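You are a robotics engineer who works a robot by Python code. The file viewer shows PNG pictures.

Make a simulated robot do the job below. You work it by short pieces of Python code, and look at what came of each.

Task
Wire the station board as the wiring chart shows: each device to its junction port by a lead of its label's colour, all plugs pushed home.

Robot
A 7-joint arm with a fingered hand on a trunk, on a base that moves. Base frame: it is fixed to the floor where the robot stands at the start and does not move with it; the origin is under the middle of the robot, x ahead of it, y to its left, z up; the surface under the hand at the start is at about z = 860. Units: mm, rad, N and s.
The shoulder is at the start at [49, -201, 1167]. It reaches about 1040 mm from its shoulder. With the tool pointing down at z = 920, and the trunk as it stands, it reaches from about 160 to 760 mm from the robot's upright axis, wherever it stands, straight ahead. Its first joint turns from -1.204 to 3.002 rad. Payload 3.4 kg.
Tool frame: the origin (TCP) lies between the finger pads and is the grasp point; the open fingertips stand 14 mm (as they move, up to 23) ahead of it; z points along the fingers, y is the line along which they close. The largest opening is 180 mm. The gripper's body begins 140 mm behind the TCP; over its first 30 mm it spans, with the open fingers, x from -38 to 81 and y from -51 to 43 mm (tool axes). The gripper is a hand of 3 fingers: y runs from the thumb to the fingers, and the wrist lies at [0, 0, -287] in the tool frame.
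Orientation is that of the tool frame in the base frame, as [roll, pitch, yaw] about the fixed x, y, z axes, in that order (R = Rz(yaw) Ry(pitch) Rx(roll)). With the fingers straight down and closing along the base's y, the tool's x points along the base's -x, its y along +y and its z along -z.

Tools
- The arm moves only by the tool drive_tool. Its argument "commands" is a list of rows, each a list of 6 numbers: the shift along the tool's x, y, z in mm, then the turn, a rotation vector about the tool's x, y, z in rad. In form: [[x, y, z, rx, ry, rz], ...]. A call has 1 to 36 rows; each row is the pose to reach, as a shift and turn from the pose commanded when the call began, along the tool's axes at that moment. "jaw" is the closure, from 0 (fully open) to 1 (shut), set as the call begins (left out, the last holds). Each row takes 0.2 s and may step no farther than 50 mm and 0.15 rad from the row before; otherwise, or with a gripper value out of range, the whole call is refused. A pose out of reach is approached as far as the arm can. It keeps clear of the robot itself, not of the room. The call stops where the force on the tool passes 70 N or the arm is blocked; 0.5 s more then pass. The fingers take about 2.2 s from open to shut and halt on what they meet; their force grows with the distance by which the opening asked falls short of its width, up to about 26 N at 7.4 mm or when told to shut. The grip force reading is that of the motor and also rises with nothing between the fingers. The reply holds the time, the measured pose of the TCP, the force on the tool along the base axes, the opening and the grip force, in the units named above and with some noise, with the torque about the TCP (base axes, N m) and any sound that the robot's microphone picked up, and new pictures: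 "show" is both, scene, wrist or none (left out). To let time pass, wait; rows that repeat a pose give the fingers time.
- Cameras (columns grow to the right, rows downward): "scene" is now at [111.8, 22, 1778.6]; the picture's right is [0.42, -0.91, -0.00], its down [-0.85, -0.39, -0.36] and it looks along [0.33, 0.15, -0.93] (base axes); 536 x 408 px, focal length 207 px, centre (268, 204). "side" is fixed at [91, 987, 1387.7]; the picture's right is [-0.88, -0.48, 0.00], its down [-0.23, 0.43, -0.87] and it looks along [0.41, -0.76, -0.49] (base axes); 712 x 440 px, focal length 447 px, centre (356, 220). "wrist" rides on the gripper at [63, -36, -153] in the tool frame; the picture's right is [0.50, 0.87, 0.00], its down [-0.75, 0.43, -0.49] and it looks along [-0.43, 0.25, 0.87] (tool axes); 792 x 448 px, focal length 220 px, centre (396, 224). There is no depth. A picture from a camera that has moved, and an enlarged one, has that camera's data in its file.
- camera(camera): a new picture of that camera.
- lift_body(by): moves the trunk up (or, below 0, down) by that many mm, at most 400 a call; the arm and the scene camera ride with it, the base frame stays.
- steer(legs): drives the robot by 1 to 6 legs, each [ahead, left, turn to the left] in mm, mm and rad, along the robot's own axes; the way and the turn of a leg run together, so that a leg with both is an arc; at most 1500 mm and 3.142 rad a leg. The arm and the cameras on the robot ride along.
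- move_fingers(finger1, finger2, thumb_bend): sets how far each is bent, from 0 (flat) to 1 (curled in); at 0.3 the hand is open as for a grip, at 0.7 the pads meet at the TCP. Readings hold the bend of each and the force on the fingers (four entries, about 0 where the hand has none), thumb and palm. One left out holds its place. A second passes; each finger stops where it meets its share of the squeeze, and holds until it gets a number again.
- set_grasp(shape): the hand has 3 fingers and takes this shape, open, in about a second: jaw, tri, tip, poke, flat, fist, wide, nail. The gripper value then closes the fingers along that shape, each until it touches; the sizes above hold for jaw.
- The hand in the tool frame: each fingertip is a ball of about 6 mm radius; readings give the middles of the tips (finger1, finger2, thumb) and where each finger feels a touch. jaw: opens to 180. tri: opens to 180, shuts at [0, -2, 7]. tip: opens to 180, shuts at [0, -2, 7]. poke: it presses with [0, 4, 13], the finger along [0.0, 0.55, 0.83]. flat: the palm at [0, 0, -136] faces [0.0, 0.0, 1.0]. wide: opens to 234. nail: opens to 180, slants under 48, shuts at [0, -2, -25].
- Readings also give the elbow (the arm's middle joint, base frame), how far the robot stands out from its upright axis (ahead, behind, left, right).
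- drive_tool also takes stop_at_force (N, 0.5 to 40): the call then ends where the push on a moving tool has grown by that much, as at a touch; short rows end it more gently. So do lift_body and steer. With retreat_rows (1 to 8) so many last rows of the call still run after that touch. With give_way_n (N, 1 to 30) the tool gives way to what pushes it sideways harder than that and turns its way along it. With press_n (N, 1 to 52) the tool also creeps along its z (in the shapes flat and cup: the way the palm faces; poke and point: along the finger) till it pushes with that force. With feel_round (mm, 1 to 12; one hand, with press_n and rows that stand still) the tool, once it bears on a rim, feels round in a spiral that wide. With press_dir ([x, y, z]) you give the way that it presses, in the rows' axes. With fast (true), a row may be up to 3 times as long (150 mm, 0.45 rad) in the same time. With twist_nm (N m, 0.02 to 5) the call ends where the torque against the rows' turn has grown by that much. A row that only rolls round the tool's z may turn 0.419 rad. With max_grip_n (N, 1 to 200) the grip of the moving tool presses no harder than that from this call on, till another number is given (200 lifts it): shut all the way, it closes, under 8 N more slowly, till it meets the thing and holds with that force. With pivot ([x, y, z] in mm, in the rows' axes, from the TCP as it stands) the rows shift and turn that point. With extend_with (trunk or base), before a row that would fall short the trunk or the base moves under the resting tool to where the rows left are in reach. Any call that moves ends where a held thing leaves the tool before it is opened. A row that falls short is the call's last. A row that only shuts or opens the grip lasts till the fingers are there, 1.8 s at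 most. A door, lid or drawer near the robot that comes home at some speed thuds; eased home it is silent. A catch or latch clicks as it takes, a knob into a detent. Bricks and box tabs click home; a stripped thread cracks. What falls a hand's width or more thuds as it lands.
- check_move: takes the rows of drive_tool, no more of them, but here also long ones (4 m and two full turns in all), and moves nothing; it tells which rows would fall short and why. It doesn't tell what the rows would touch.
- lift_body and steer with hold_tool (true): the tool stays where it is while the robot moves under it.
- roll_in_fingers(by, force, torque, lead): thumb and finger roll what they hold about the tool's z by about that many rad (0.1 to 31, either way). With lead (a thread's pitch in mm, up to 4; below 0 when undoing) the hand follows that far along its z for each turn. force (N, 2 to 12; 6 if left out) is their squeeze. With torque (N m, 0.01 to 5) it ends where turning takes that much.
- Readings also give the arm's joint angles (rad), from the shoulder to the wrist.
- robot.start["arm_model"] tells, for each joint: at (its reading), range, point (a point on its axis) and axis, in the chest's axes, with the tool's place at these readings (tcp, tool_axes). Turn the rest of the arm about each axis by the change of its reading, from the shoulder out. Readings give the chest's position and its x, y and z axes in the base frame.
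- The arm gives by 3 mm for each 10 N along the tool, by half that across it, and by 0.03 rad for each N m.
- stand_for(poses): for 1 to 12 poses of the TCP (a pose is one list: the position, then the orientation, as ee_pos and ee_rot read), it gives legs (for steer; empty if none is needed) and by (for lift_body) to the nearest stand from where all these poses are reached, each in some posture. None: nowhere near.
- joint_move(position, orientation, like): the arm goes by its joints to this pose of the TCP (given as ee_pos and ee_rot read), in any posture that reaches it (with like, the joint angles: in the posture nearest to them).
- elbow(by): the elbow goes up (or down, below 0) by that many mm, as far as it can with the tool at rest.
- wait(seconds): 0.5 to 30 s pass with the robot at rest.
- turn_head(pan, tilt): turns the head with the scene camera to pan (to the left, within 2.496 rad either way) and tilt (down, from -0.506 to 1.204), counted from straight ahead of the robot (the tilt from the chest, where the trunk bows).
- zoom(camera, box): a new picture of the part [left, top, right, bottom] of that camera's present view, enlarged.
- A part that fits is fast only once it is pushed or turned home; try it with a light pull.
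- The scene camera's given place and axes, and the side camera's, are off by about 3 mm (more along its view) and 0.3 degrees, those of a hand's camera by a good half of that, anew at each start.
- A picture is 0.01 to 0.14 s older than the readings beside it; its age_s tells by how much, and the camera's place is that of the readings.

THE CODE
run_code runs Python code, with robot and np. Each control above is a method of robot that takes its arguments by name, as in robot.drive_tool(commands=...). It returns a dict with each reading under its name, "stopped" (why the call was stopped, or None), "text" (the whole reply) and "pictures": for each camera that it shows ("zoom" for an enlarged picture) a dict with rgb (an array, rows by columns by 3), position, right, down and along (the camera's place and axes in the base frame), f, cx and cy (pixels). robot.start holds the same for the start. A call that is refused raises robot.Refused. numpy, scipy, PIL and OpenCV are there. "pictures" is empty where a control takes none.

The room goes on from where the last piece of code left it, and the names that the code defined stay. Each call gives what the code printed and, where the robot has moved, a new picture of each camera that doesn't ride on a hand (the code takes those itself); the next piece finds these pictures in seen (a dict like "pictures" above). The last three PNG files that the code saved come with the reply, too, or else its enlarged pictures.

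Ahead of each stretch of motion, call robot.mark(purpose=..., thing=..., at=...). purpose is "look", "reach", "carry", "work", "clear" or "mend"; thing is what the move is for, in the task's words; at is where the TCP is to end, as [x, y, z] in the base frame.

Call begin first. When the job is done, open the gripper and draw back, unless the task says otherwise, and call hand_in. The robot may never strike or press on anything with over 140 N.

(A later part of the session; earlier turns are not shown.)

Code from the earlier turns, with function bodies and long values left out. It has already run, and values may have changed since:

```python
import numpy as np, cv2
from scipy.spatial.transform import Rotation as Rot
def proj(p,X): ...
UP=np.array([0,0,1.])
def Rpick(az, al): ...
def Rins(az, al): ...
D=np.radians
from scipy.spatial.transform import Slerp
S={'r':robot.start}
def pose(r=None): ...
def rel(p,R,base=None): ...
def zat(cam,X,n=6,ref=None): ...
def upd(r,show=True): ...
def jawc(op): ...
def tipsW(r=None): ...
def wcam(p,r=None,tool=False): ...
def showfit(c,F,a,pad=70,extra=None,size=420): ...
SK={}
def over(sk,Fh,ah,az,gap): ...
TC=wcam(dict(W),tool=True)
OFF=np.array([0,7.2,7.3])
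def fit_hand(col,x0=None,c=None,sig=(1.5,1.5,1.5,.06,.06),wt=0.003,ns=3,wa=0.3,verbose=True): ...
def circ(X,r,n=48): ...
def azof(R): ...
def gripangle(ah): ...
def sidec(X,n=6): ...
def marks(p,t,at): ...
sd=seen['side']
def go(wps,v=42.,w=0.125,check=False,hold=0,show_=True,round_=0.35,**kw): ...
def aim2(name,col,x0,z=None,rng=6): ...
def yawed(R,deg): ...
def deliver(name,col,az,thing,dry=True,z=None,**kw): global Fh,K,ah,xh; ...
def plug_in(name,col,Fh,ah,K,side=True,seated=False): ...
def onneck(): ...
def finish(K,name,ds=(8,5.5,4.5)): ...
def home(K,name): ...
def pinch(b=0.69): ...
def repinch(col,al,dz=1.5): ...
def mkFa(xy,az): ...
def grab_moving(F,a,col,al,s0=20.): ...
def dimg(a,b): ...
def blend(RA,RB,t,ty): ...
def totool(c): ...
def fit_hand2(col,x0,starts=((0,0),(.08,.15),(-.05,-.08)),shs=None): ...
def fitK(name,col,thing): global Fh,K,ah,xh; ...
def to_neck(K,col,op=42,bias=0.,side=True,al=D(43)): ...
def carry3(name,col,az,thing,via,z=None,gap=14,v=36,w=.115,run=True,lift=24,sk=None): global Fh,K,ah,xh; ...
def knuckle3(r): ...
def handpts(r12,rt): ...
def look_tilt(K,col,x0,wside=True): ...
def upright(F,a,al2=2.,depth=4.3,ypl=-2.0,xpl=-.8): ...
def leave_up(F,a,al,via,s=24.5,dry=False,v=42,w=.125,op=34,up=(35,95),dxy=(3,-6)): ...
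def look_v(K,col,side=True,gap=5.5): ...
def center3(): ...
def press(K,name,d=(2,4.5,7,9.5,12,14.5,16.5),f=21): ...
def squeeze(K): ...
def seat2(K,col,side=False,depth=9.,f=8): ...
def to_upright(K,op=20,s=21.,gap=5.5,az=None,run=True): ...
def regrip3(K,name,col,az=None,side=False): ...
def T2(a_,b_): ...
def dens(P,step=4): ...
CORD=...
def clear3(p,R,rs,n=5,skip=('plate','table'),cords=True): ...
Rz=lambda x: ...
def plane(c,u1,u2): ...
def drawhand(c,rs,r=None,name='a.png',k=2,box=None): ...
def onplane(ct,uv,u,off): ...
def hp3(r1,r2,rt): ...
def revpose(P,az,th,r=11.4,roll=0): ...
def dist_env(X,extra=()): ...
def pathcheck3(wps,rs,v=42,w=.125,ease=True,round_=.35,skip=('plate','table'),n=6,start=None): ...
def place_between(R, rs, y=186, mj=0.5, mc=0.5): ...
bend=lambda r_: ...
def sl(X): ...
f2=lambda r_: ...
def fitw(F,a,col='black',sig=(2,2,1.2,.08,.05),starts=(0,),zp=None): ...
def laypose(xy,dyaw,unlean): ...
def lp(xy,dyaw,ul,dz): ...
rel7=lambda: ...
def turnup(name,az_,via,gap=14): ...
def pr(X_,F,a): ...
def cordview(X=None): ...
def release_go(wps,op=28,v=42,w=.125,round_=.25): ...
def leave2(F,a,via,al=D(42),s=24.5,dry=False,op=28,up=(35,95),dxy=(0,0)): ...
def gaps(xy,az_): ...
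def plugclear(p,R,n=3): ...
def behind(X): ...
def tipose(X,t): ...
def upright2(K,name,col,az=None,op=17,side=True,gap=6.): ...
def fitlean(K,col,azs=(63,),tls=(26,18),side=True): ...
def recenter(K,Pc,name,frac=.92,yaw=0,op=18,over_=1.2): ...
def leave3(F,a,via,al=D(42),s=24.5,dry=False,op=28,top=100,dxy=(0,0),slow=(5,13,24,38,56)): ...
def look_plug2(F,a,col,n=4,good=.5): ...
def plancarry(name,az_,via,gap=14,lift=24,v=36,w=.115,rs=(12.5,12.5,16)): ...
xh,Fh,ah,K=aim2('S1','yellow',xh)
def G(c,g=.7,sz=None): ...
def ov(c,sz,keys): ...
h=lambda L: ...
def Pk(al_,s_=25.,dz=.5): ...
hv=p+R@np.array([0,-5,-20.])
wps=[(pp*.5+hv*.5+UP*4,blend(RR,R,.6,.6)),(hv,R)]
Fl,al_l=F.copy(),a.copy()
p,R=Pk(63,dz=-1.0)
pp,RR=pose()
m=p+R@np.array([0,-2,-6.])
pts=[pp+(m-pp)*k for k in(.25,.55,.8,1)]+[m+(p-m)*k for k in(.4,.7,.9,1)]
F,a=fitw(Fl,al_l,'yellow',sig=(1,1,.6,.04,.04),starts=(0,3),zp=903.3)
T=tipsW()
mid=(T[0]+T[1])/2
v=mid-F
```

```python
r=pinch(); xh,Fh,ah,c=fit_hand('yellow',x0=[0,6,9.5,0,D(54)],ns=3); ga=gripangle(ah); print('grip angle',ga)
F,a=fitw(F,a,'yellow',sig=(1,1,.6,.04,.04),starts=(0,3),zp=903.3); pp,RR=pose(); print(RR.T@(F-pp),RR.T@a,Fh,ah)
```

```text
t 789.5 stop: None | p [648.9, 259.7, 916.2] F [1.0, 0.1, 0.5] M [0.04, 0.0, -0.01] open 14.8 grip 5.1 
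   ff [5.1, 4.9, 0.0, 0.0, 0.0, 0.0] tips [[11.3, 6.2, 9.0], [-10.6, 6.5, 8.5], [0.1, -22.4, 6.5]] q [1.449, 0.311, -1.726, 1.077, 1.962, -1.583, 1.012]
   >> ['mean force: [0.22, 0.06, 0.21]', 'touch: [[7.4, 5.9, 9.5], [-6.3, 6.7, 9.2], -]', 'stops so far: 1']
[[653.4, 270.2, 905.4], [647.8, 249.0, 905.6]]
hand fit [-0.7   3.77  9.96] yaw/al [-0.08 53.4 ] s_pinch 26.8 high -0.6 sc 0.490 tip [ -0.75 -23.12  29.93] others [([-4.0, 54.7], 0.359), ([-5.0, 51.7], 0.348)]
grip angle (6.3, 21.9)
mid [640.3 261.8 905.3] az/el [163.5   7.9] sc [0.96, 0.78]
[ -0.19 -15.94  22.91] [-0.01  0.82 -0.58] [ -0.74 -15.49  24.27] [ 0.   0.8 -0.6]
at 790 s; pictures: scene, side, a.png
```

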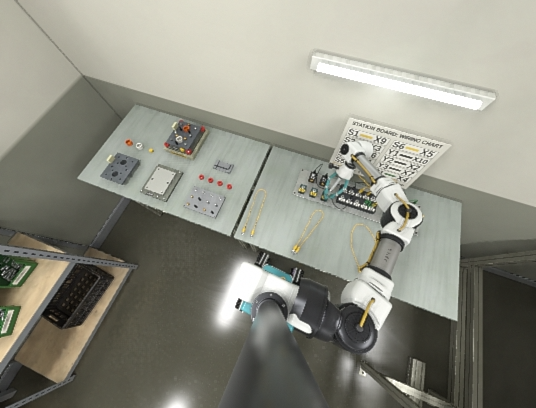

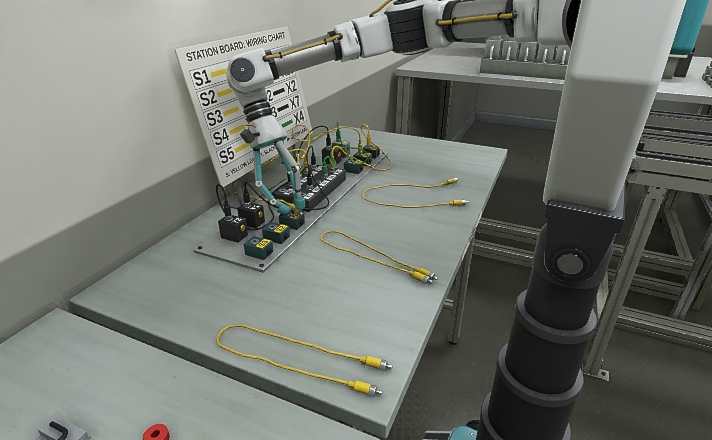

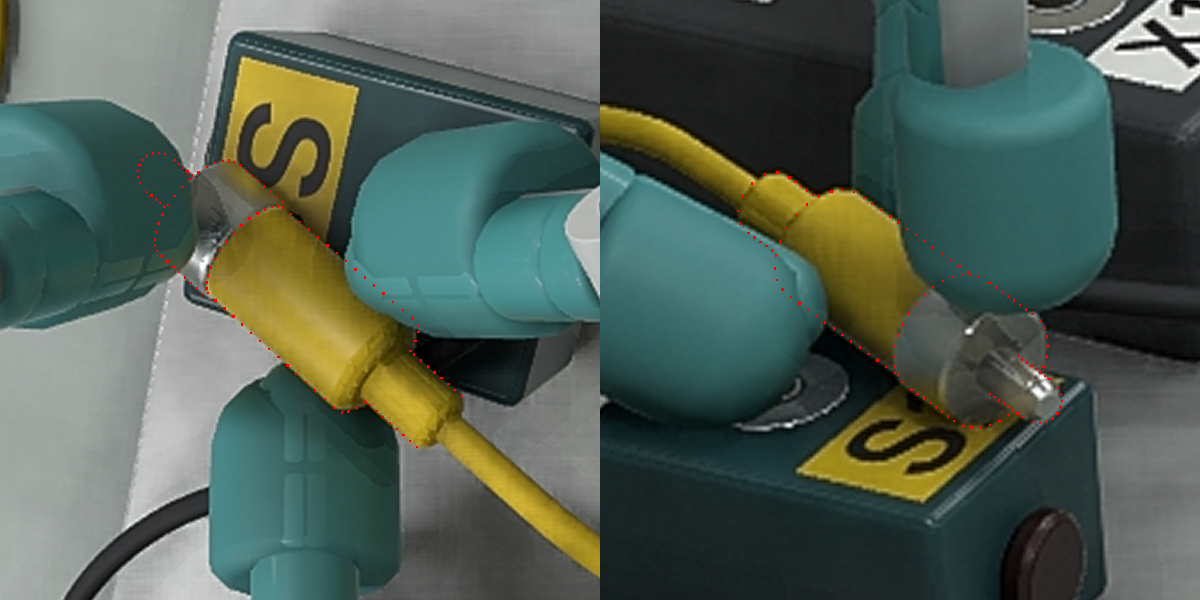

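```python
SK['S1']=np.array([654.,271.,895.5])
pp,RR=pose(); p,R=over(SK['S1'],Fh,ah,D(160),14)
wps=[(pp+UP*14+np.array([-2,1,0]),blend(RR,R,.04,.04)),(pp+UP*30+np.array([-5,8,0]),blend(RR,R,.35,.35)),(p+UP*4,blend(RR,R,.8,.8)),(p,R)]
pl=pathcheck3(wps,(12.5,12.5,22),v=14,w=.115); print([plugclear(*q,1)[0] for q in pl])
print('seated',clear3(p-UP*18,R,(12.5,12.5,22.4),3,skip=()),clear3(p-UP*18,R,(12.5,12.5,18.5),3,skip=()))
```

```text
15 rows; [(-7.8, 'cY1@96', 'f1_5', 0.0), (9.6, 'S1', 'f1_0', 0.0), (18.2, 'cX2@52', 'f2_12', 0.0), (20.4, 'plugY1', 'f1_13', 0.0), (20.6, 'chart', 'wrist', 0.0), (22.4, 'cX9@380', 'f2_2', 0.0)] every row is in reach
[(5.3, 'S1', 1), (13.0, 'S1', 1), (14.6, 'S1', 1), (16.4, 'S1', 1), (18.3, 'S1', 1), (18.9, 'S1', 1), (17.9, 'S1', 0), (17.0, 'S1', 0), (16.5, 'S1', 0), (16.4, 'S1', 0), (16.7, 'S1', 0), (15.4, 'cY1@128', 1), (12.4, 'cY1@128', 1), (10.3, 'cY1@126', 1), (9.5, 'cY1@126', 1)]
seated [(4.8, 'S1', 'th_0'), (14.5, 'cY1@108', 'f1_0'), (24.4, 'S2', 'th_4')] [(7.9, 'S1', 'th_0'), (14.5, 'cY1@108', 'f1_0'), (26.0, 'S2', 'th_5')]
at 790 s; pictures: scene, side
```

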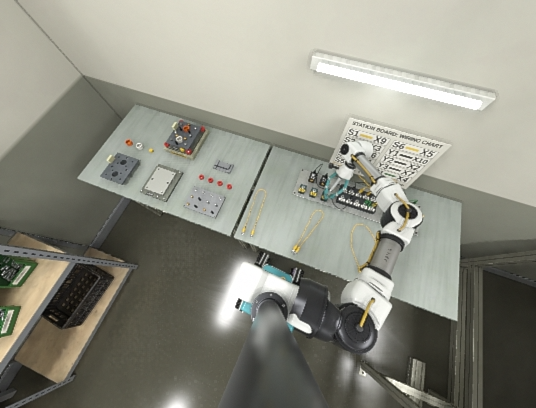

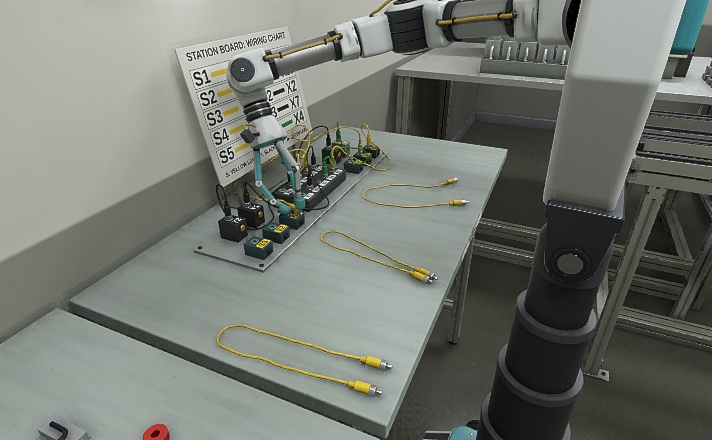

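```python
marks('carry','yellow lead plug to S1',p)
r=go(wps,v=14,w=.115); print(gripangle(ah))
xh,Fh,ah,K=aim2('S1','yellow',xh)
pp,RR=pose(); cs=zat('side',pp+RR@(Fh+10*ah),5,ref=sd); cs['rgb']=(255*(cs['rgb']/255.)**.7).astype(np.uint8); sh=-.6*np.array(cs['right'])-.2*np.array(cs['down'])
showfit(cs,pp+RR@Fh+sh,RR@ah,size=700,pad=150,extra=[proj(cs,circ(K+sh,8.85))]).save('b.png')
```

```text
t 793.0 stop: None | p [644.7, 276.8, 945.5] F [0.3, 0.4, -0.2] M [-0.01, 0.03, -0.01] open 15.1 grip 5.8 
   ff [5.1, 5.0, 0.0, 0.0, 0.0, 0.1] tips [[11.3, 6.2, 9.0], [-10.6, 6.5, 8.5], [0.1, -22.4, 6.5]] q [1.466, 0.356, -2.246, 2.094, 0.393, -1.71, 2.417]
   >> ['touch: [[6.0, 5.9, 9.4], [-7.0, 6.3, 9.4], -]', "joints allow a turn about the tool's z of: [2.094, -5.76]", 'stops so far: 1']
(4.8, 21.9)
hand fit [([-1.1, 4.6, 10.9], [-1.7, 55.3], [-2.0, -22.9, 30.0], 0.446), ([-1.1, 4.6, 10.9], [-1.7, 55.3], [-2.0, -22.9, 30.0], 0.446)]
ring [656.4 270.8 895.5] 0.56 refined [656.22 270.56 895.5 ] radius 9.30 n 25 -> dz 5.4
tip-socket [-2.52  0.69 13.71] axis [0.04 0.01 1.  ]
at 793 s; pictures: scene, side, a.png, b.png
```

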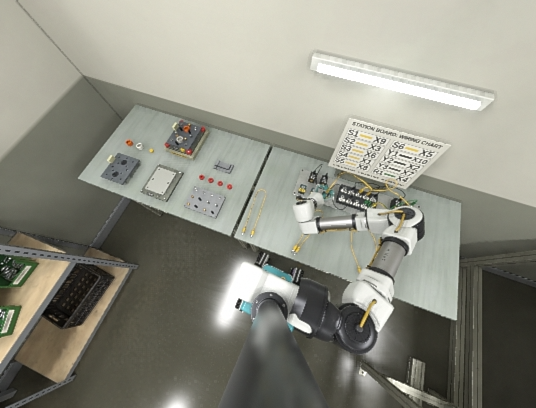

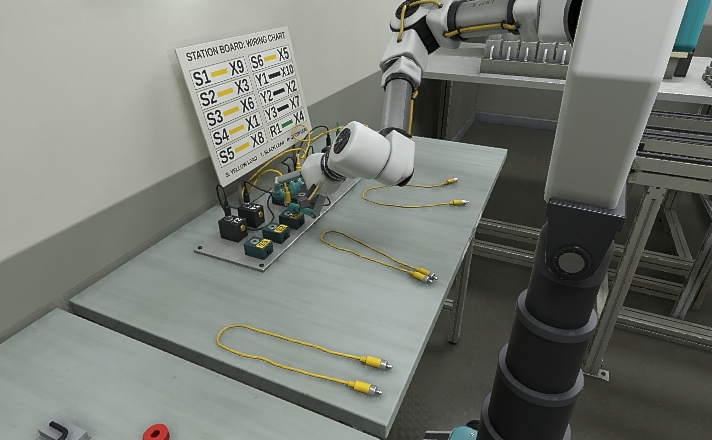

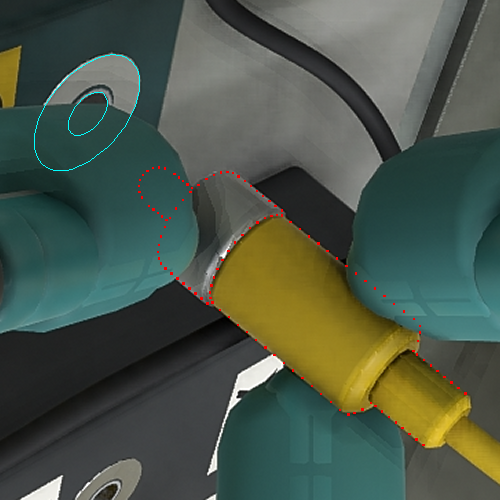

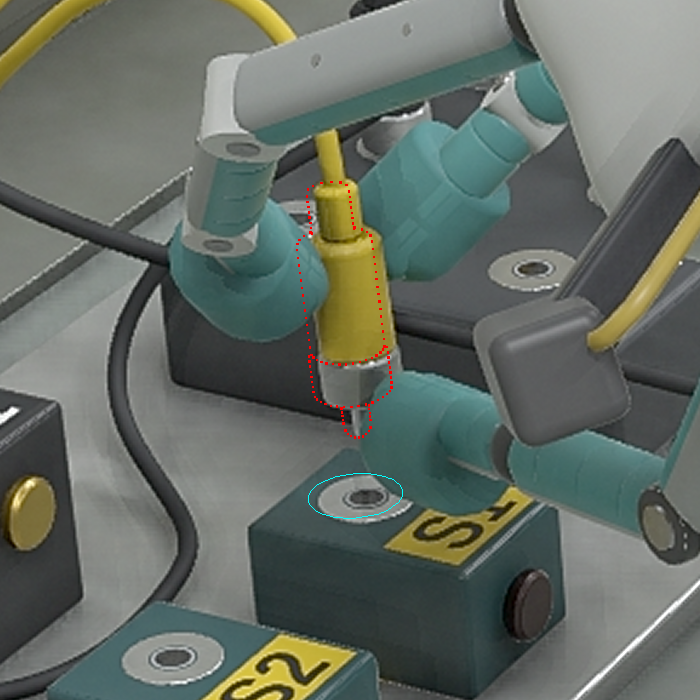

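```python
K=np.array([655.8,271.1,895.5])
r=upd(robot.move_fingers(thumb_bend=bend(18.5))); print(gripangle(ah))
SHS=np.array([-1.5,-1.])
ok,F,a=seat2(K,'yellow',side=True,depth=8.); print(ok)
```

```text
t 793.9 stop: None | p [645.0, 276.8, 945.6] F [-0.1, 0.1, 1.7] M [0.01, 0.0, -0.02] open 13.3 grip 5.3 
   ff [5.0, 5.1, 0.0, 0.0, 0.1, 0.0] tips [[11.3, 6.2, 9.0], [-10.6, 6.5, 8.5], [0.7, -20.1, 6.9]] q [1.468, 0.356, -2.246, 2.093, 0.391, -1.71, 2.416]
   >> ['mean force: [-0.36, -0.28, -0.37]', 'touch: [[5.9, 6.5, 8.7], [-7.8, 6.3, 8.4], -]', 'stops so far: 1']
(-1.9, 21.9)
t 796.0 stop: None | p [643.3, 276.4, 926.2] F [0.1, -0.1, 4.5] M [-0.05, -0.04, 0.02] open 15.6 grip 5.7 
   ff [5.7, 5.6, 0.0, 0.0, 0.0, 0.1] tips [[10.3, 7.9, 8.5], [-10.7, 9.0, 8.4], [0.7, -20.1, 6.9]] q [1.379, 0.363, -2.236, 2.047, 0.283, -1.737, 2.414]
   >> ['touch: [[5.7, 8.4, 8.8], [-7.0, 9.5, 9.4], -]', "joints allow a turn about the tool's z of: [2.094, -5.76]", 'stops so far: 1']
tip-socket (rigid) [-1.68  0.16 -5.16]
  off [-0.8 -0.5] gap 7.0 tilt [ 1.2 -0.7] neck-K [ 0.2 -1.  44.9] sc 0.850
grip (11.2, 21.0)
True
at 796 s; pictures: scene, side, a.png
```

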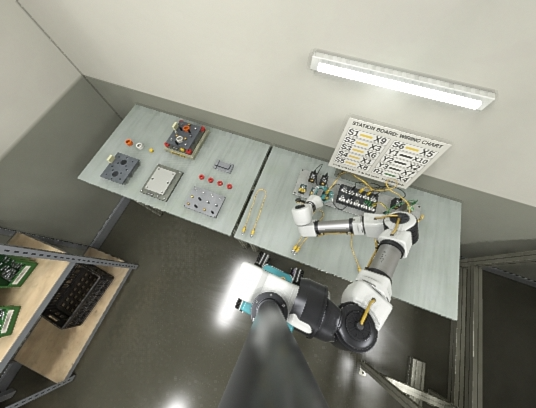

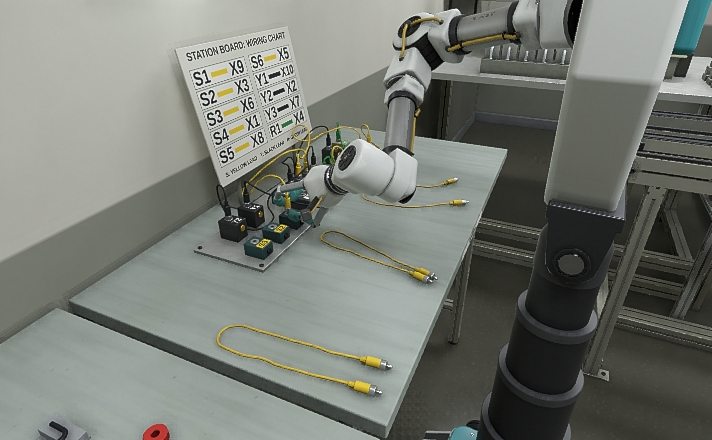

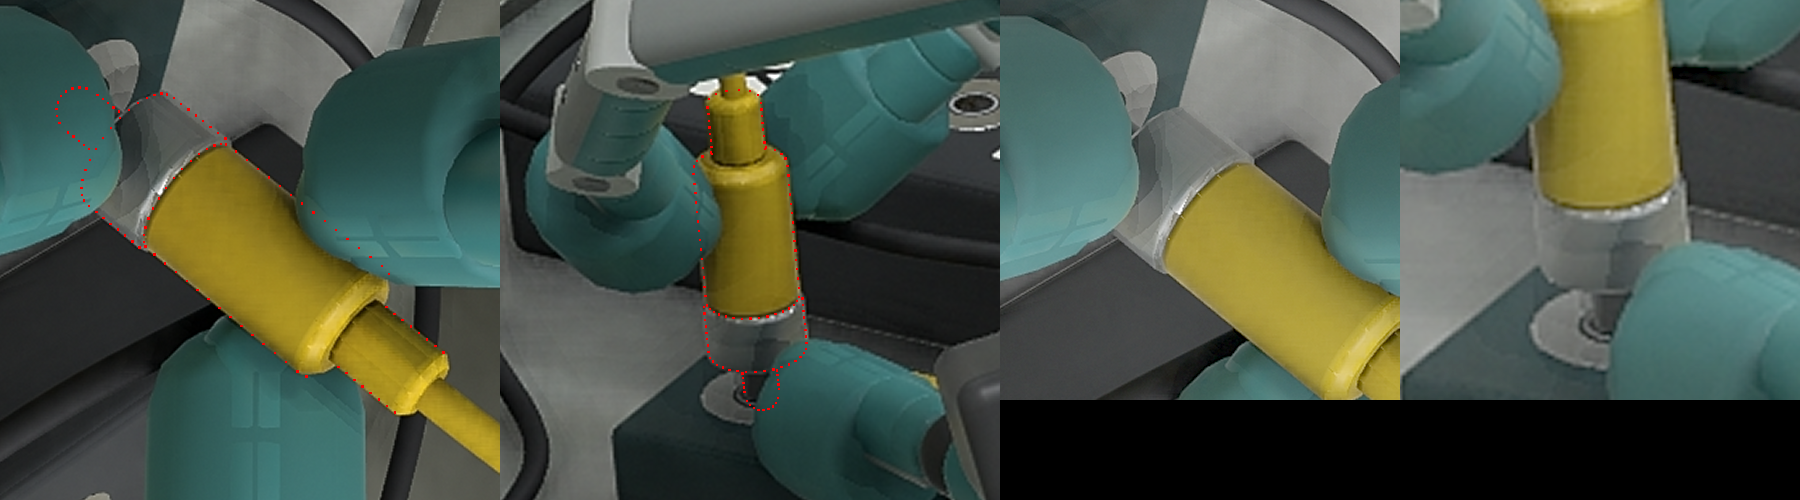

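```python
K=np.array([654.2,271.0,895.5])
res=upright2(K,'S1','yellow',az=D(158))
```

```text
every row is in reach [(10.3, 'S1', 'th_0'), (13.0, 'S1', 'th_0')] [(1.6, 'cY1@72', 'f1_5'), (25.0, 'S1', 'f1_0'), (26.3, 'cX9@380', 'f2_0'), (36.8, 'Y1', 'f1_2')]
Traceback (most recent call last):
  File "code372", line 2, in <module>
    res=upright2(K,'S1','yellow',az=D(158))
  File "code340", line 5, in upright2
    marks('reach','body of the plug in '+name,pl[-1][0]); r=to_upright(K,az=az,op=op,gap=gap)
                                                            ~~~~~~~~~~^^^^^^^^^^^^^^^^^^^^^^^
  File "code256", line 7, in to_upright
    return upd(robot.drive_tool(commands=[[float(x) for x in rel(*q)] for q in pl],jaw=jawc(op),max_grip_n=22))
               ~~~~~~~~~~~~~~~~^^^^^^^^^^^^^^^^^^^^^^^^^^^^^^^^^^^^^^^^^^^^^^^^^^^^^^^^^^^^^^^^^^^^^^^^^^^^^^^
Refused: row 3 steps farther than a row can; nothing moved
at 796 s; pictures: scene, side
```

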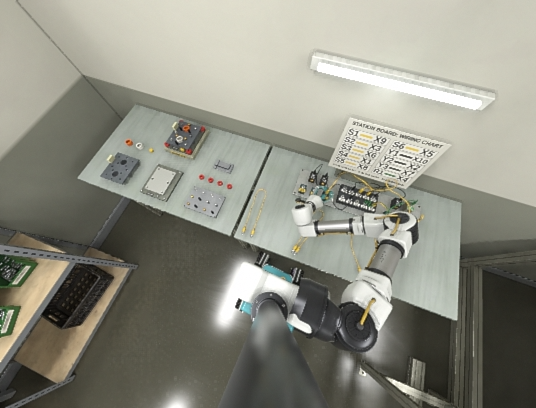

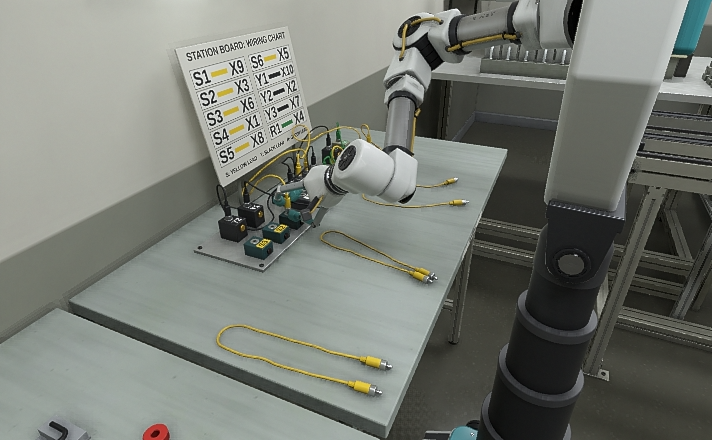

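```python
def to_upright(K,op=20,s=21.,gap=5.5,az=None,run=True,y1=.8):
    pp,RR=pose(); az=azof(RR) if az is None else az; R=Rins(az,0.); u=.55*max(S['r']['force'][2],0.)
    Pv=K+UP*(gap+s+1); pv0=RR.T@(Pv-pp); pv1=np.array([0,y1,7.]); sl=Slerp([0,1],Rot.from_matrix([RR,R])); pl=[]
    ang=np.linalg.norm(Rot.from_matrix(RR.T@R).as_rotvec())
    ks,js=((.0,.1,.26,.44,.62,.79,.92,1.),(0,.35,.62,.8,.92,1,1,1)) if ang<.8 else ((0,.08,.2,.33,.46,.59,.72,.84,.94,1.),(0,.1,.25,.48,.68,.83,.93,1,1,1))
    for k,j in zip(ks,js):
        Q=sl([k]).as_matrix()[0]; pl.append((Pv-Q@(pv0+(pv1-pv0)*j)+UP*u*min(1,.5+5*k),Q))
    if not run: return pl
    return upd(robot.drive_tool(commands=[[float(x) for x in rel(*q)] for q in pl],jaw=jawc(op),max_grip_n=22))
res=upright2(K,'S1','yellow',az=D(158))
```

```text
every row is in reach [(10.3, 'S1', 'th_0'), (12.4, 'S1', 'th_0')] [(1.6, 'cY1@72', 'f1_5'), (25.0, 'S1', 'f1_0'), (26.3, 'cX9@380', 'f2_0'), (36.8, 'Y1', 'f1_2')]
t 798.5 stop: None | p [653.8, 270.6, 928.7] F [-0.2, -1.0, 0.7] M [-0.03, -0.03, -0.01] open 16.7 grip 0.1 
   ff [0.0, 0.0, 0.0, 0.0, 0.1, 0.0] tips [[13.1, 7.1, 7.8], [-12.7, 6.6, 7.5], [-0.5, -14.6, 6.8]] q [1.531, 0.503, -1.806, 1.712, 1.496, -1.321, 1.609]
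   >> ["joints allow a turn about the tool's z of: [1.396, -4.538]", 'stops so far: 1']
  off [ 1.4 -0.8] gap 3.1 tilt [-0.3 23.2] neck-K [ 1.2 14.6 38.1] sc 0.823
  off [-0.6 -0.2] gap 8.1 tilt [ -8.4 -16.3] neck-K [ -7.  -12.7  44. ] sc 0.635
axis at tips (tool) [ 8.6 -1.6 10.9]
at 798 s; pictures: scene, side, a.png
```

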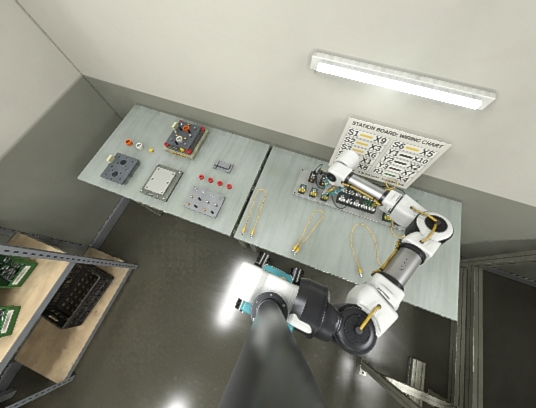

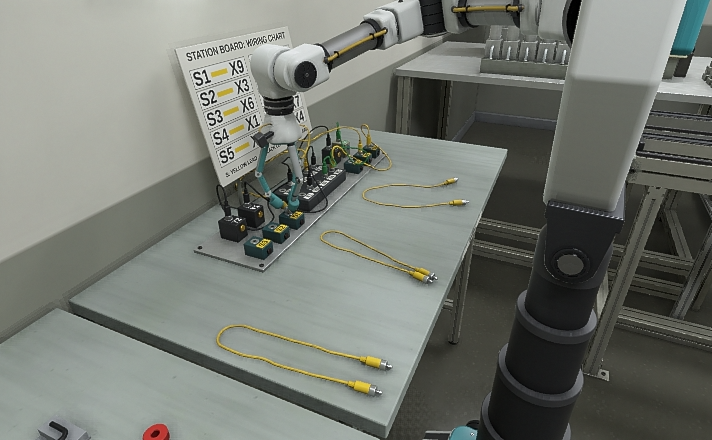

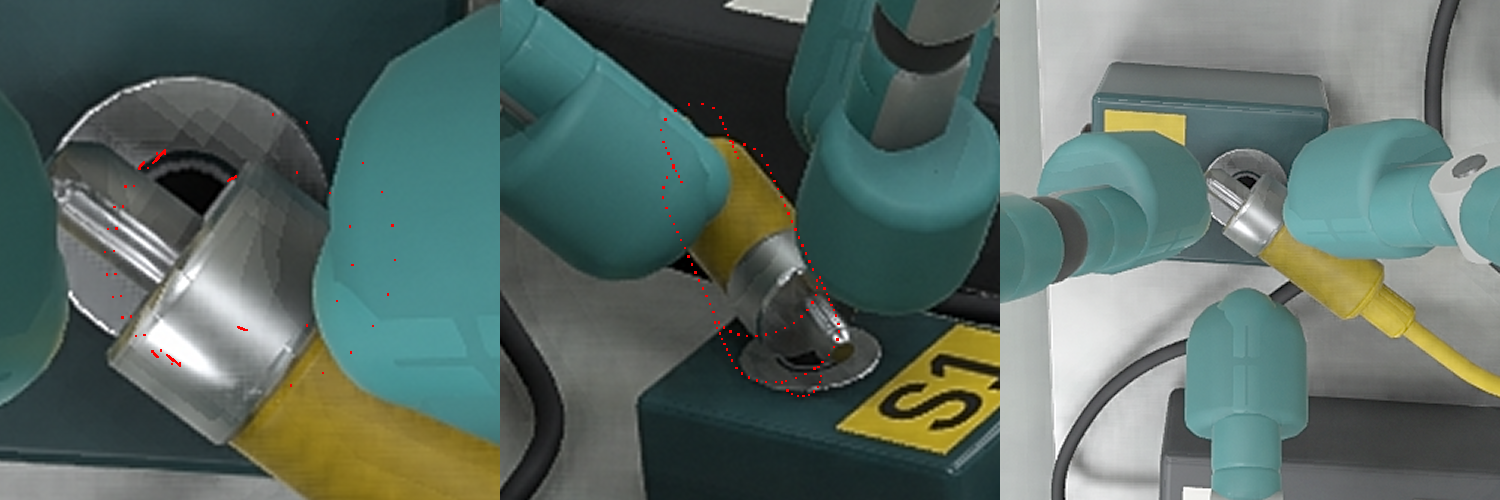

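```python
import types
fs=[(int(''.join(ch for ch in v.__code__.co_filename if ch.isdigit()) or 0),k) for k,v in list(globals().items()) if isinstance(v,types.FunctionType) and v.__code__.co_filename.startswith('code')]
print(sorted(fs))
X=np.array([665,262,905.])
cs=sidec(X,6); pp,RR=pose()
cw=wcam(zat('wrist',RR.T@(X-pp),3,ref=TC))
G(cs,sz=2).save('b.png'); G(cw,sz=1.6).save('c.png')
a0=np.array([np.cos(D(330))*.96,np.sin(D(330))*.96,0.28]); F0=np.array([656,267,903.5])
F,a=fitw(F0,a0,'yellow',sig=(1.5,1.5,1,.06,.06),starts=(0,6,-6),zp=903.3); print(F,a)
```

```text
[(1, 'meta'), (1, 'save'), (2, 'zoom'), (5, 'onz'), (5, 'proj'), (5, 'ray'), (5, 'tri'), (6, 'Rof'), (7, 'tiles'), (7, 'topdown'), (8, 'fk'), (9, 'Rins'), (9, 'Rpick'), (9, 'best'), (9, 'ik'), (9, 'marg'), (10, 'bestm'), (10, 'eul'), (10, 'pose'), (10, 'rel'), (11, 'zat'), (12, 'hcat'), (12, 'td'), (13, 'brief'), (13, 'jawc'), (13, 'pickpose'), (13, 'plan'), (13, 'upd'), (15, 'overlay'), (15, 'sphere_outline'), (15, 'tipsW'), (17, 'camR'), (17, 'mount'), (19, '_ev'), (19, 'colmask'), (19, 'occluded'), (19, 'par_table'), (19, 'plug_pts'), (19, 'samp'), (19, 'showfit'), (19, 'tealmask'), (19, 'wcam'), (21, 'wrel'), (33, 'cord_lat'), (34, 'scam'), (34, 'wmap'), (36, 'rows_to'), (38, 'hand_prior'), (38, 'par_hand'), (39, 'unroll'), (40, 'eval_pts'), (40, 'model_pts'), (42, 'Rup'), (42, 'over'), (43, 'grip_mid'), (48, 'par_world'), (49, 'Rpen'), (55, 'lying_prior'), (56, 'pick_from'), (67, 'fit_hand'), (69, 'circ'), (69, 'fitplug'), (70, 'aim'), (70, 'fitring'), (71, 'azof'), (71, 'insert'), (71, 'tipnow'), (72, 'crop'), (76, 'look_sock'), (76, 'par_sock'), (82, 'hover_of'), (82, 'neck_pose'), (86, 'look_plug'), (87, 'descend2'), (87, 'neck_x0'), (89, 'Rtilt'), (92, 'pin_cord'), (94, 'moving'), (97, 'descend'),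 (99, 'carry'), (100, 'depth_check'), (109, 'polytri'), (109, 'rayd'), (111, 'tri2'), (112, 'ann'), (112, 'box'), (112, 'boxlines'), (113, 'Rroll'), (113, '_de'), (113, 'clear'), (113, 'knuckle'), (123, 'gripangle'), (127, 'avgz'), (127, 'cropat'), (132, 'push_home'), (134, 'chest'), (134, 'find_plug'), (134, 'sidec'), (135, 'light_pull'), (137, 'extras'), (137, 'marks'), (138, 'grab'), (139, 'carry2'), (142, 'darkpos'), (142, 'seat'), (145, 'gp'), (146, 'chg'), (147, 'go'), (148, 'leave_to'), (150, 'overview'), (152, 'close_up'), (153, 'fetch'), (154, 'ease_off'), (155, 'pathcheck'), (156, 'aim2'), (156, 'ring3'), (160, 'look_sock2'), (160, 'par_pin'), (161, 'neck_pinch'), (161, 'tipstate'), (162, 'push_more'), (168, 'hover_to'), (169, 'yawed'), (176, 'deliver'), (178, 'plug_in'), (180, 'finish'), (180, 'home'), (180, 'onneck'), (184, 'pinch'), (184, 'repinch'), (186, 'grab_moving'), (186, 'mkFa'), (197, 'dimg'), (198, 'blend'), (202, 'fit_hand2'), (202, 'totool'), (203, 'fitK'), (204, 'to_neck'), (216, 'carry3'), (230, 'handpts'), (230, 'knuckle3'), (233, 'look_tilt'), (235, 'upright'), (240, 'leave_up'), (246, 'look_v'), (247, 'center3'), (247, 'press'), (248, 'squeeze'), (254, 'seat2'), (256, 'regrip3'), (275, 'T2'), (277, 'Rz'), (277, 'clear3'), (277, 'dens'), (278, 'drawhand'), (278, 'plane'), (279, 'onplane'), (280, 'hp3'), (280, 'revpose'), (281, 'dist_env'), (283, 'pathcheck3'), (289, 'place_between'), (290, 'bend'), (290, 'f2'), (290, 'sl'), (297, 'f'), (297, 'fitw'), (303, 'laypose'), (304, 'lp'), (310, 'rel7'), (312, 'turnup'), (317, 'pr'), (323, 'cordview'), (324, 'leave2'), (324, 'release_go'), (329, 'gaps'), (332, 'plugclear'), (335, 'behind'), (336, 'tipose'), (340, 'upright2'), (341, 'fitlean'), (342, 'recenter'), (345, 'leave3'), (346, 'look_plug2'), (347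, 'plancarry'), (356, 'G'), (363, 'ov'), (364, 'h'), (365, 'Pk'), (373, 'to_upright')]
mid [673.  259.  910.4] az/el [150.7  26.3] sc [0.68, 0.65, 0.64]
[660.46 266.04 903.27] [ 0.78 -0.44  0.44]
at 798 s; pictures: b.png, c.png, a.png
```

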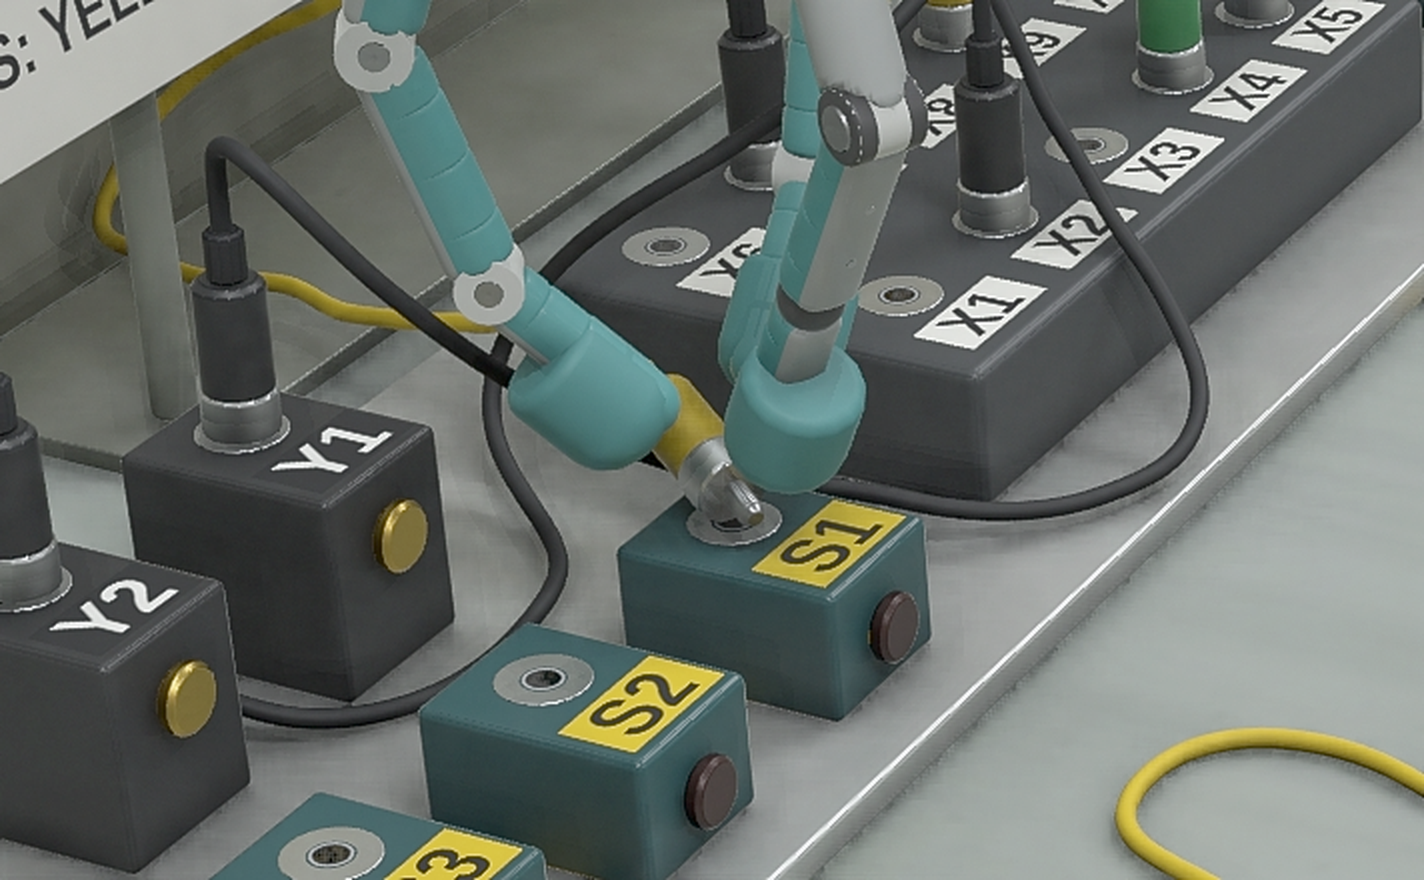

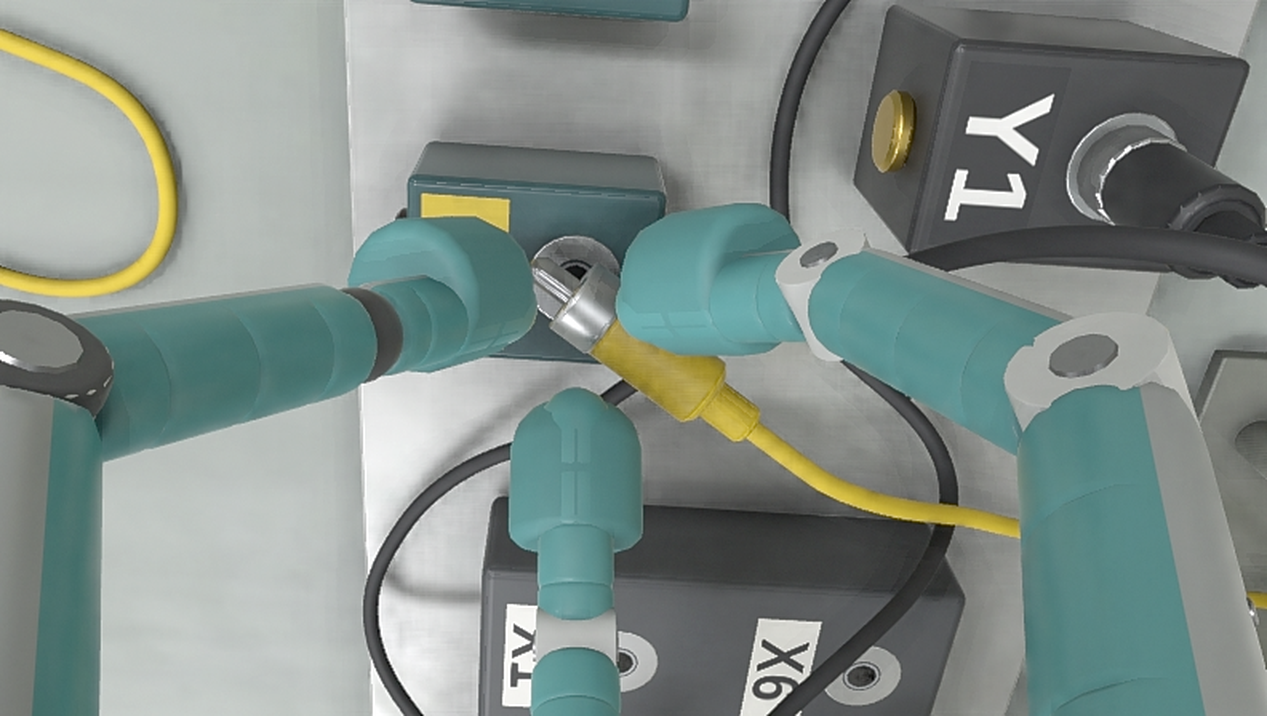

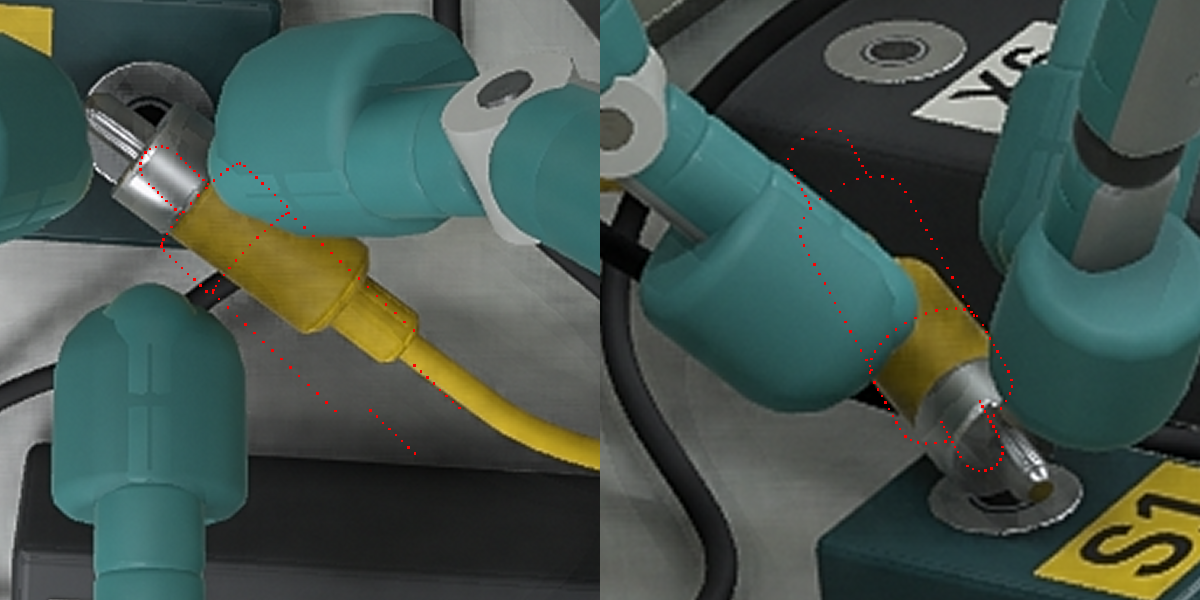

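```python
a0=np.array([np.cos(D(328))*.96,np.sin(D(328))*.96,0.28]); F0=np.array([654,269,903.])
F,a=fitw(F0,a0,'yellow',sig=(.7,.7,.5,.04,.05),starts=(0,5,-5),zp=902.8); print(F,a)
```

```text
mid [665.2 264.8 906.5] az/el [157.2  13.6] sc [0.77, 0.66, 0.54]
[650.83 270.85 902.79] [ 0.9  -0.38  0.24]
at 798 s; pictures: a.png
```

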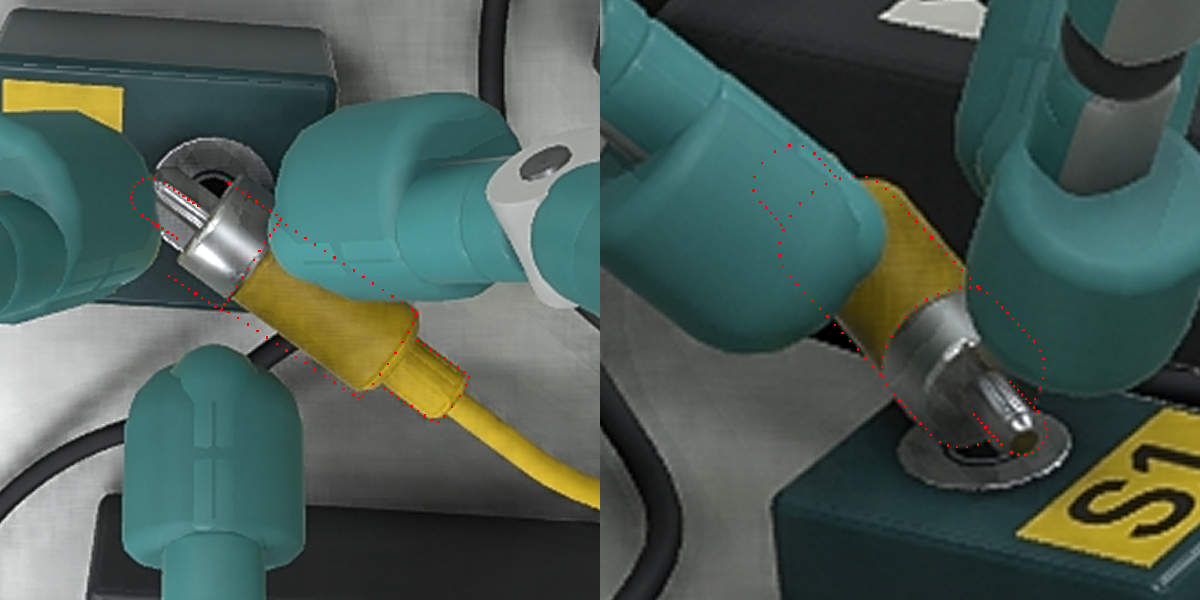

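```python
Fl,al_l=np.array([652.,271.,902.8]),a.copy()
CORD['cX9']=np.array([[740,69,941],[742,72,962],[755,85,968],[790,130,945],[830,170,910],[840,200,885],[800,222,880],[767,226,886],[735,232,902],[715,241,912],[700,250,914]],float)
for al_ in (66,68,70,72):
    p,R=Pk(al_,dz=-2.5); print(al_,clear3(p,R,(17.3,17.3,22),6), robot.check_move(commands=[[float(x) for x in rel(p,R)]])['text'][:25])
```

```text
66 [(3.0, 'cY1@116', 'f1_0'), (5.0, 'Y1', 'f1_4'), (6.0, 'S1', 'f2_0'), (9.6, 'plugY1', 'f1_11'), (10.5, 'cX2@56', 'f2_10'), (14.0, 'chart', 'wrist')] every row is in reach
fin
68 [(3.0, 'cY1@116', 'f1_0'), (5.7, 'Y1', 'f1_4'), (6.1, 'S1', 'f2_0'), (9.9, 'plugY1', 'f1_10'), (12.1, 'cX2@56', 'f2_10'), (21.3, 'J', 'f2_4')] every row is in reach
fin
70 [(3.0, 'cY1@116', 'f1_0'), (6.1, 'S1', 'f2_0'), (6.4, 'Y1', 'f1_4'), (10.3, 'plugY1', 'f1_10'), (13.9, 'cX2@56', 'f2_10'), (22.1, 'J', 'f2_4')] every row is in reach
fin
72 [(2.9, 'cY1@116', 'f1_0'), (6.2, 'S1', 'f2_0'), (7.1, 'Y1', 'f1_4'), (10.8, 'plugY1', 'f1_10'), (15.7, 'cX2@56', 'f2_10'), (22.4, 'cX9@364', 'f2_2')] every row is in reach
fin
at 798 s; pictures: scene, side
```

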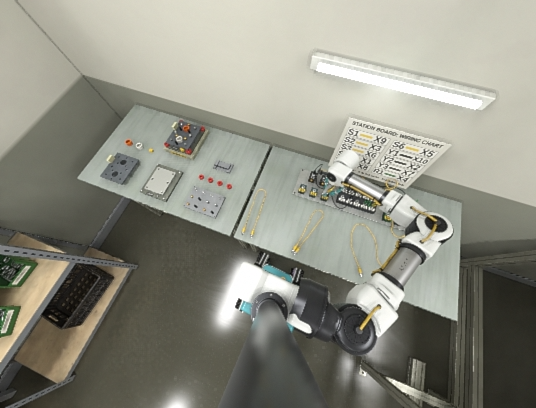

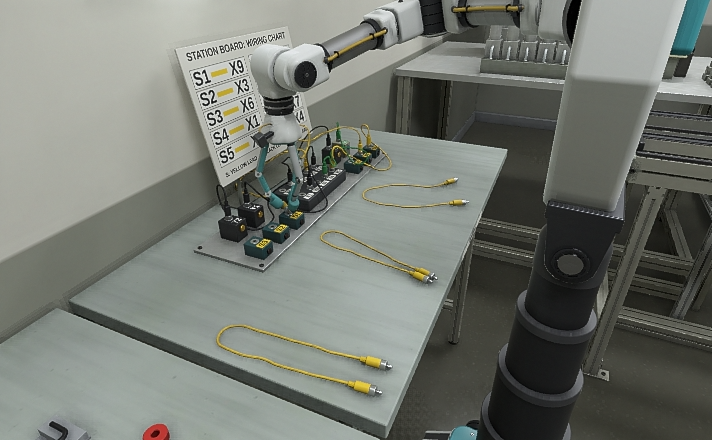

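```python
p,R=Pk(66,dz=-2.5); hv=p+R@np.array([0,-5,-17.]); pp,RR=pose()
wps=[(pp*.55+hv*.45+UP*4,blend(RR,R,.5,.5)),(hv,R)]
pathcheck3(wps,(17.3,)*3,v=10,w=.09)
marks('mend','pinch the toppled yellow plug on S1',p)
r=go(wps,v=10,w=.09,jaw=jawc(20),max_grip_n=10)
r=upd(robot.move_fingers(finger1=bend(16.),finger2=bend(16.),thumb_bend=bend(20.5)))
F,a=fitw(Fl,al_l,'yellow',sig=(.8,.8,.5,.04,.04),starts=(0,3,-3),zp=902.8); print(F,a)
```

```text
7 rows; [(-3.7, 'cY1@80', 'f1_4', 0.11), (15.5, 'chart', 'wrist', 0.95), (15.7, 'plugY1', 'f1_8', 0.95), (19.1, 'Y1', 'f1_2', 0.95), (19.8, 'cX2@56', 'f2_8', 0.95), (21.1, 'S1', 'f2_0', 0.0)] every row is in reach
t 800.3 stop: None | p [672.7, 261.5, 933.9] F [0.5, 0.4, 0.1] M [-0.02, 0.03, -0.01] open 19.5 grip 0.1 
   ff [0.1, 0.0, 0.0, 0.0, 0.0, 0.0] tips [[13.9, 8.0, 7.7], [-14.3, 8.3, 7.1], [0.4, -15.8, 6.2]] q [1.447, 0.335, -1.646, 1.1, 1.892, -1.576, 1.143]
   >> ["joints allow a turn about the tool's z of: [1.92, -4.014]", 'stops so far: 1']
t 801.2 stop: None | p [672.9, 261.5, 933.7] F [-0.1, -0.4, 0.5] M [-0.01, -0.01, 0.05] open 19.5 grip 0.1 
   ff [0.1, 0.0, 0.0, 0.0, 0.0, 0.1] tips [[15.3, 9.0, 8.1], [-15.0, 8.4, 7.7], [0.1, -21.7, 6.9]] q [1.447, 0.337, -1.646, 1.101, 1.892, -1.576, 1.143]
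   >> ['mean force: [-0.12, 0.18, 0.03]', 'stops so far: 1']
mid [666.5 264.4 905.8] az/el [152.8  11.3] sc [1.11, 1.11, 1.11]
[652.52 271.58 902.63] [ 0.87 -0.45  0.2 ]
at 801 s; pictures: scene, side, a.png
```

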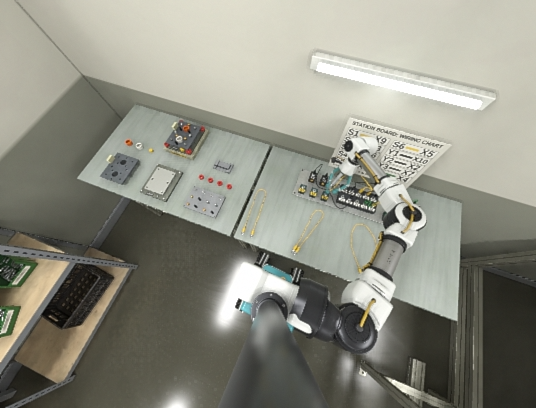

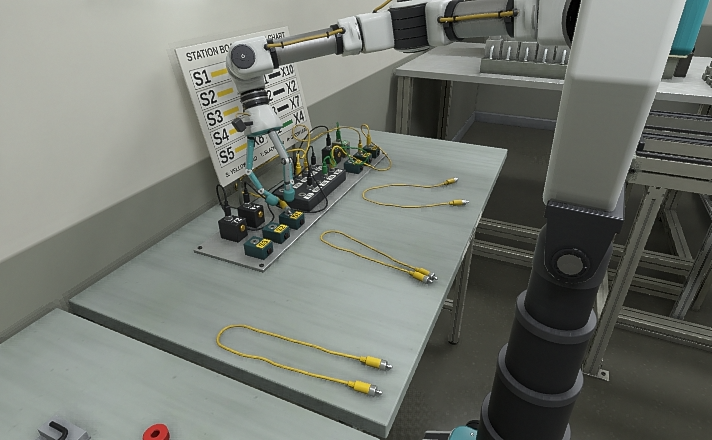

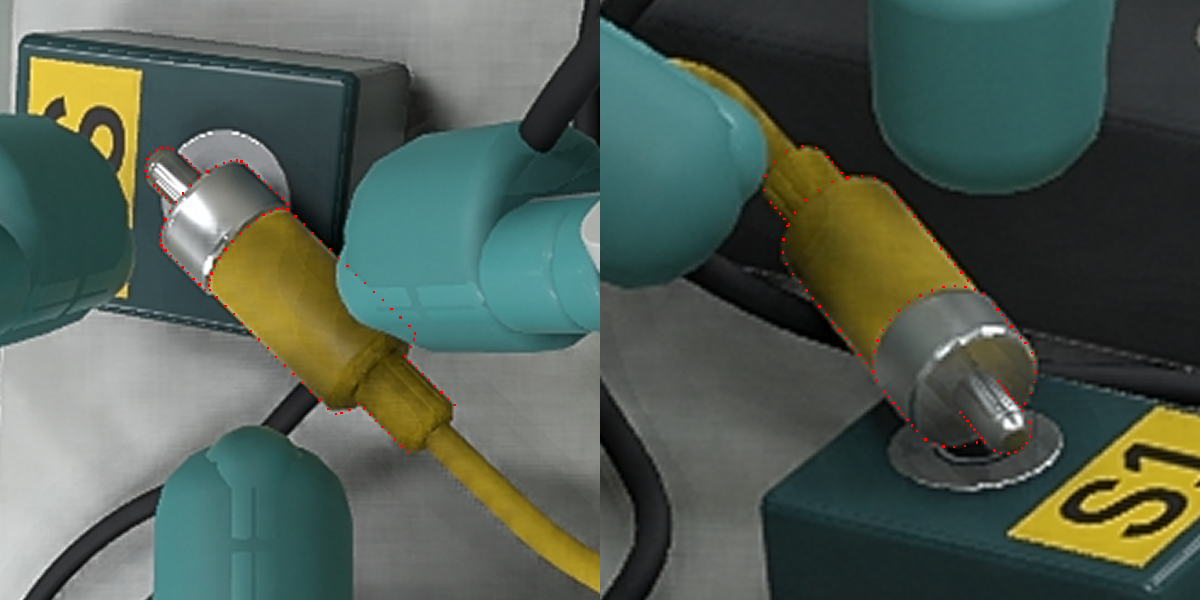

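```python
Fl,al_l=F.copy(),a.copy(); p,R=Pk(65,dz=-2.4); print(clear3(p,R,(17.3,17.3,22),5)); pp,RR=pose(); m=p+R@np.array([0,-2,-7.])
pts=[pp+(m-pp)*k for k in(.3,.65,1)]+[m+(p-m)*k for k in(.4,.7,.9,1)]; Rs=Slerp([0,1],Rot.from_matrix([RR,R]))([.5,.9]+[1]*5).as_matrix()
r=upd(robot.drive_tool(commands=[[float(x) for x in rel(q,Q)] for q,Q in zip(pts,Rs)],stop_at_force=3))
F,a=fitw(Fl,al_l,'yellow',sig=(1,1,.6,.04,.04),starts=(0,3),zp=902.7); print(F,a)
T=tipsW(); mid=(T[0]+T[1])/2; v=mid-F; print('s',v@a,'perp',v-(v@a)*a, T.round(1))
pp,RR=pose(); cw=wcam(zat('wrist',np.array([15,10,0.]),2,ref=TC)); G(cw,sz=1.6).save('b.png')
```

```text
[(4.2, 'cY1@120', 'f1_0'), (5.3, 'Y1', 'f1_4'), (5.5, 'S1', 'f2_0'), (8.3, 'cX2@52', 'f2_11'), (13.6, 'chart', 'wrist')]
t 803.1 stop: None | p [671.0, 262.6, 915.2] F [0.3, -0.6, 0.2] M [-0.01, -0.01, 0.0] open 19.5 grip 0.1 
   ff [0.0, 0.1, 0.0, 0.2, 0.0, 0.1] tips [[15.3, 9.0, 8.1], [-15.0, 8.4, 7.7], [0.1, -21.7, 6.9]] q [1.421, 0.335, -1.66, 1.07, 1.911, -1.538, 1.176]
   >> ["joints allow a turn about the tool's z of: [1.92, -4.189]", 'stops so far: 1']
mid [673.1 263.3 905.7] az/el [155.9  11.4] sc [0.65, 0.65]
[658.77 269.67 902.59] [ 0.89 -0.4   0.2 ]
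s 18.592358988909883 perp [-0.28 -1.57 -1.9 ] [[682.2 274.  904. ]
 [668.  247.3 904.7]
 [650.9 273.  918.1]]
at 803 s; pictures: scene, side, a.png, b.png
```

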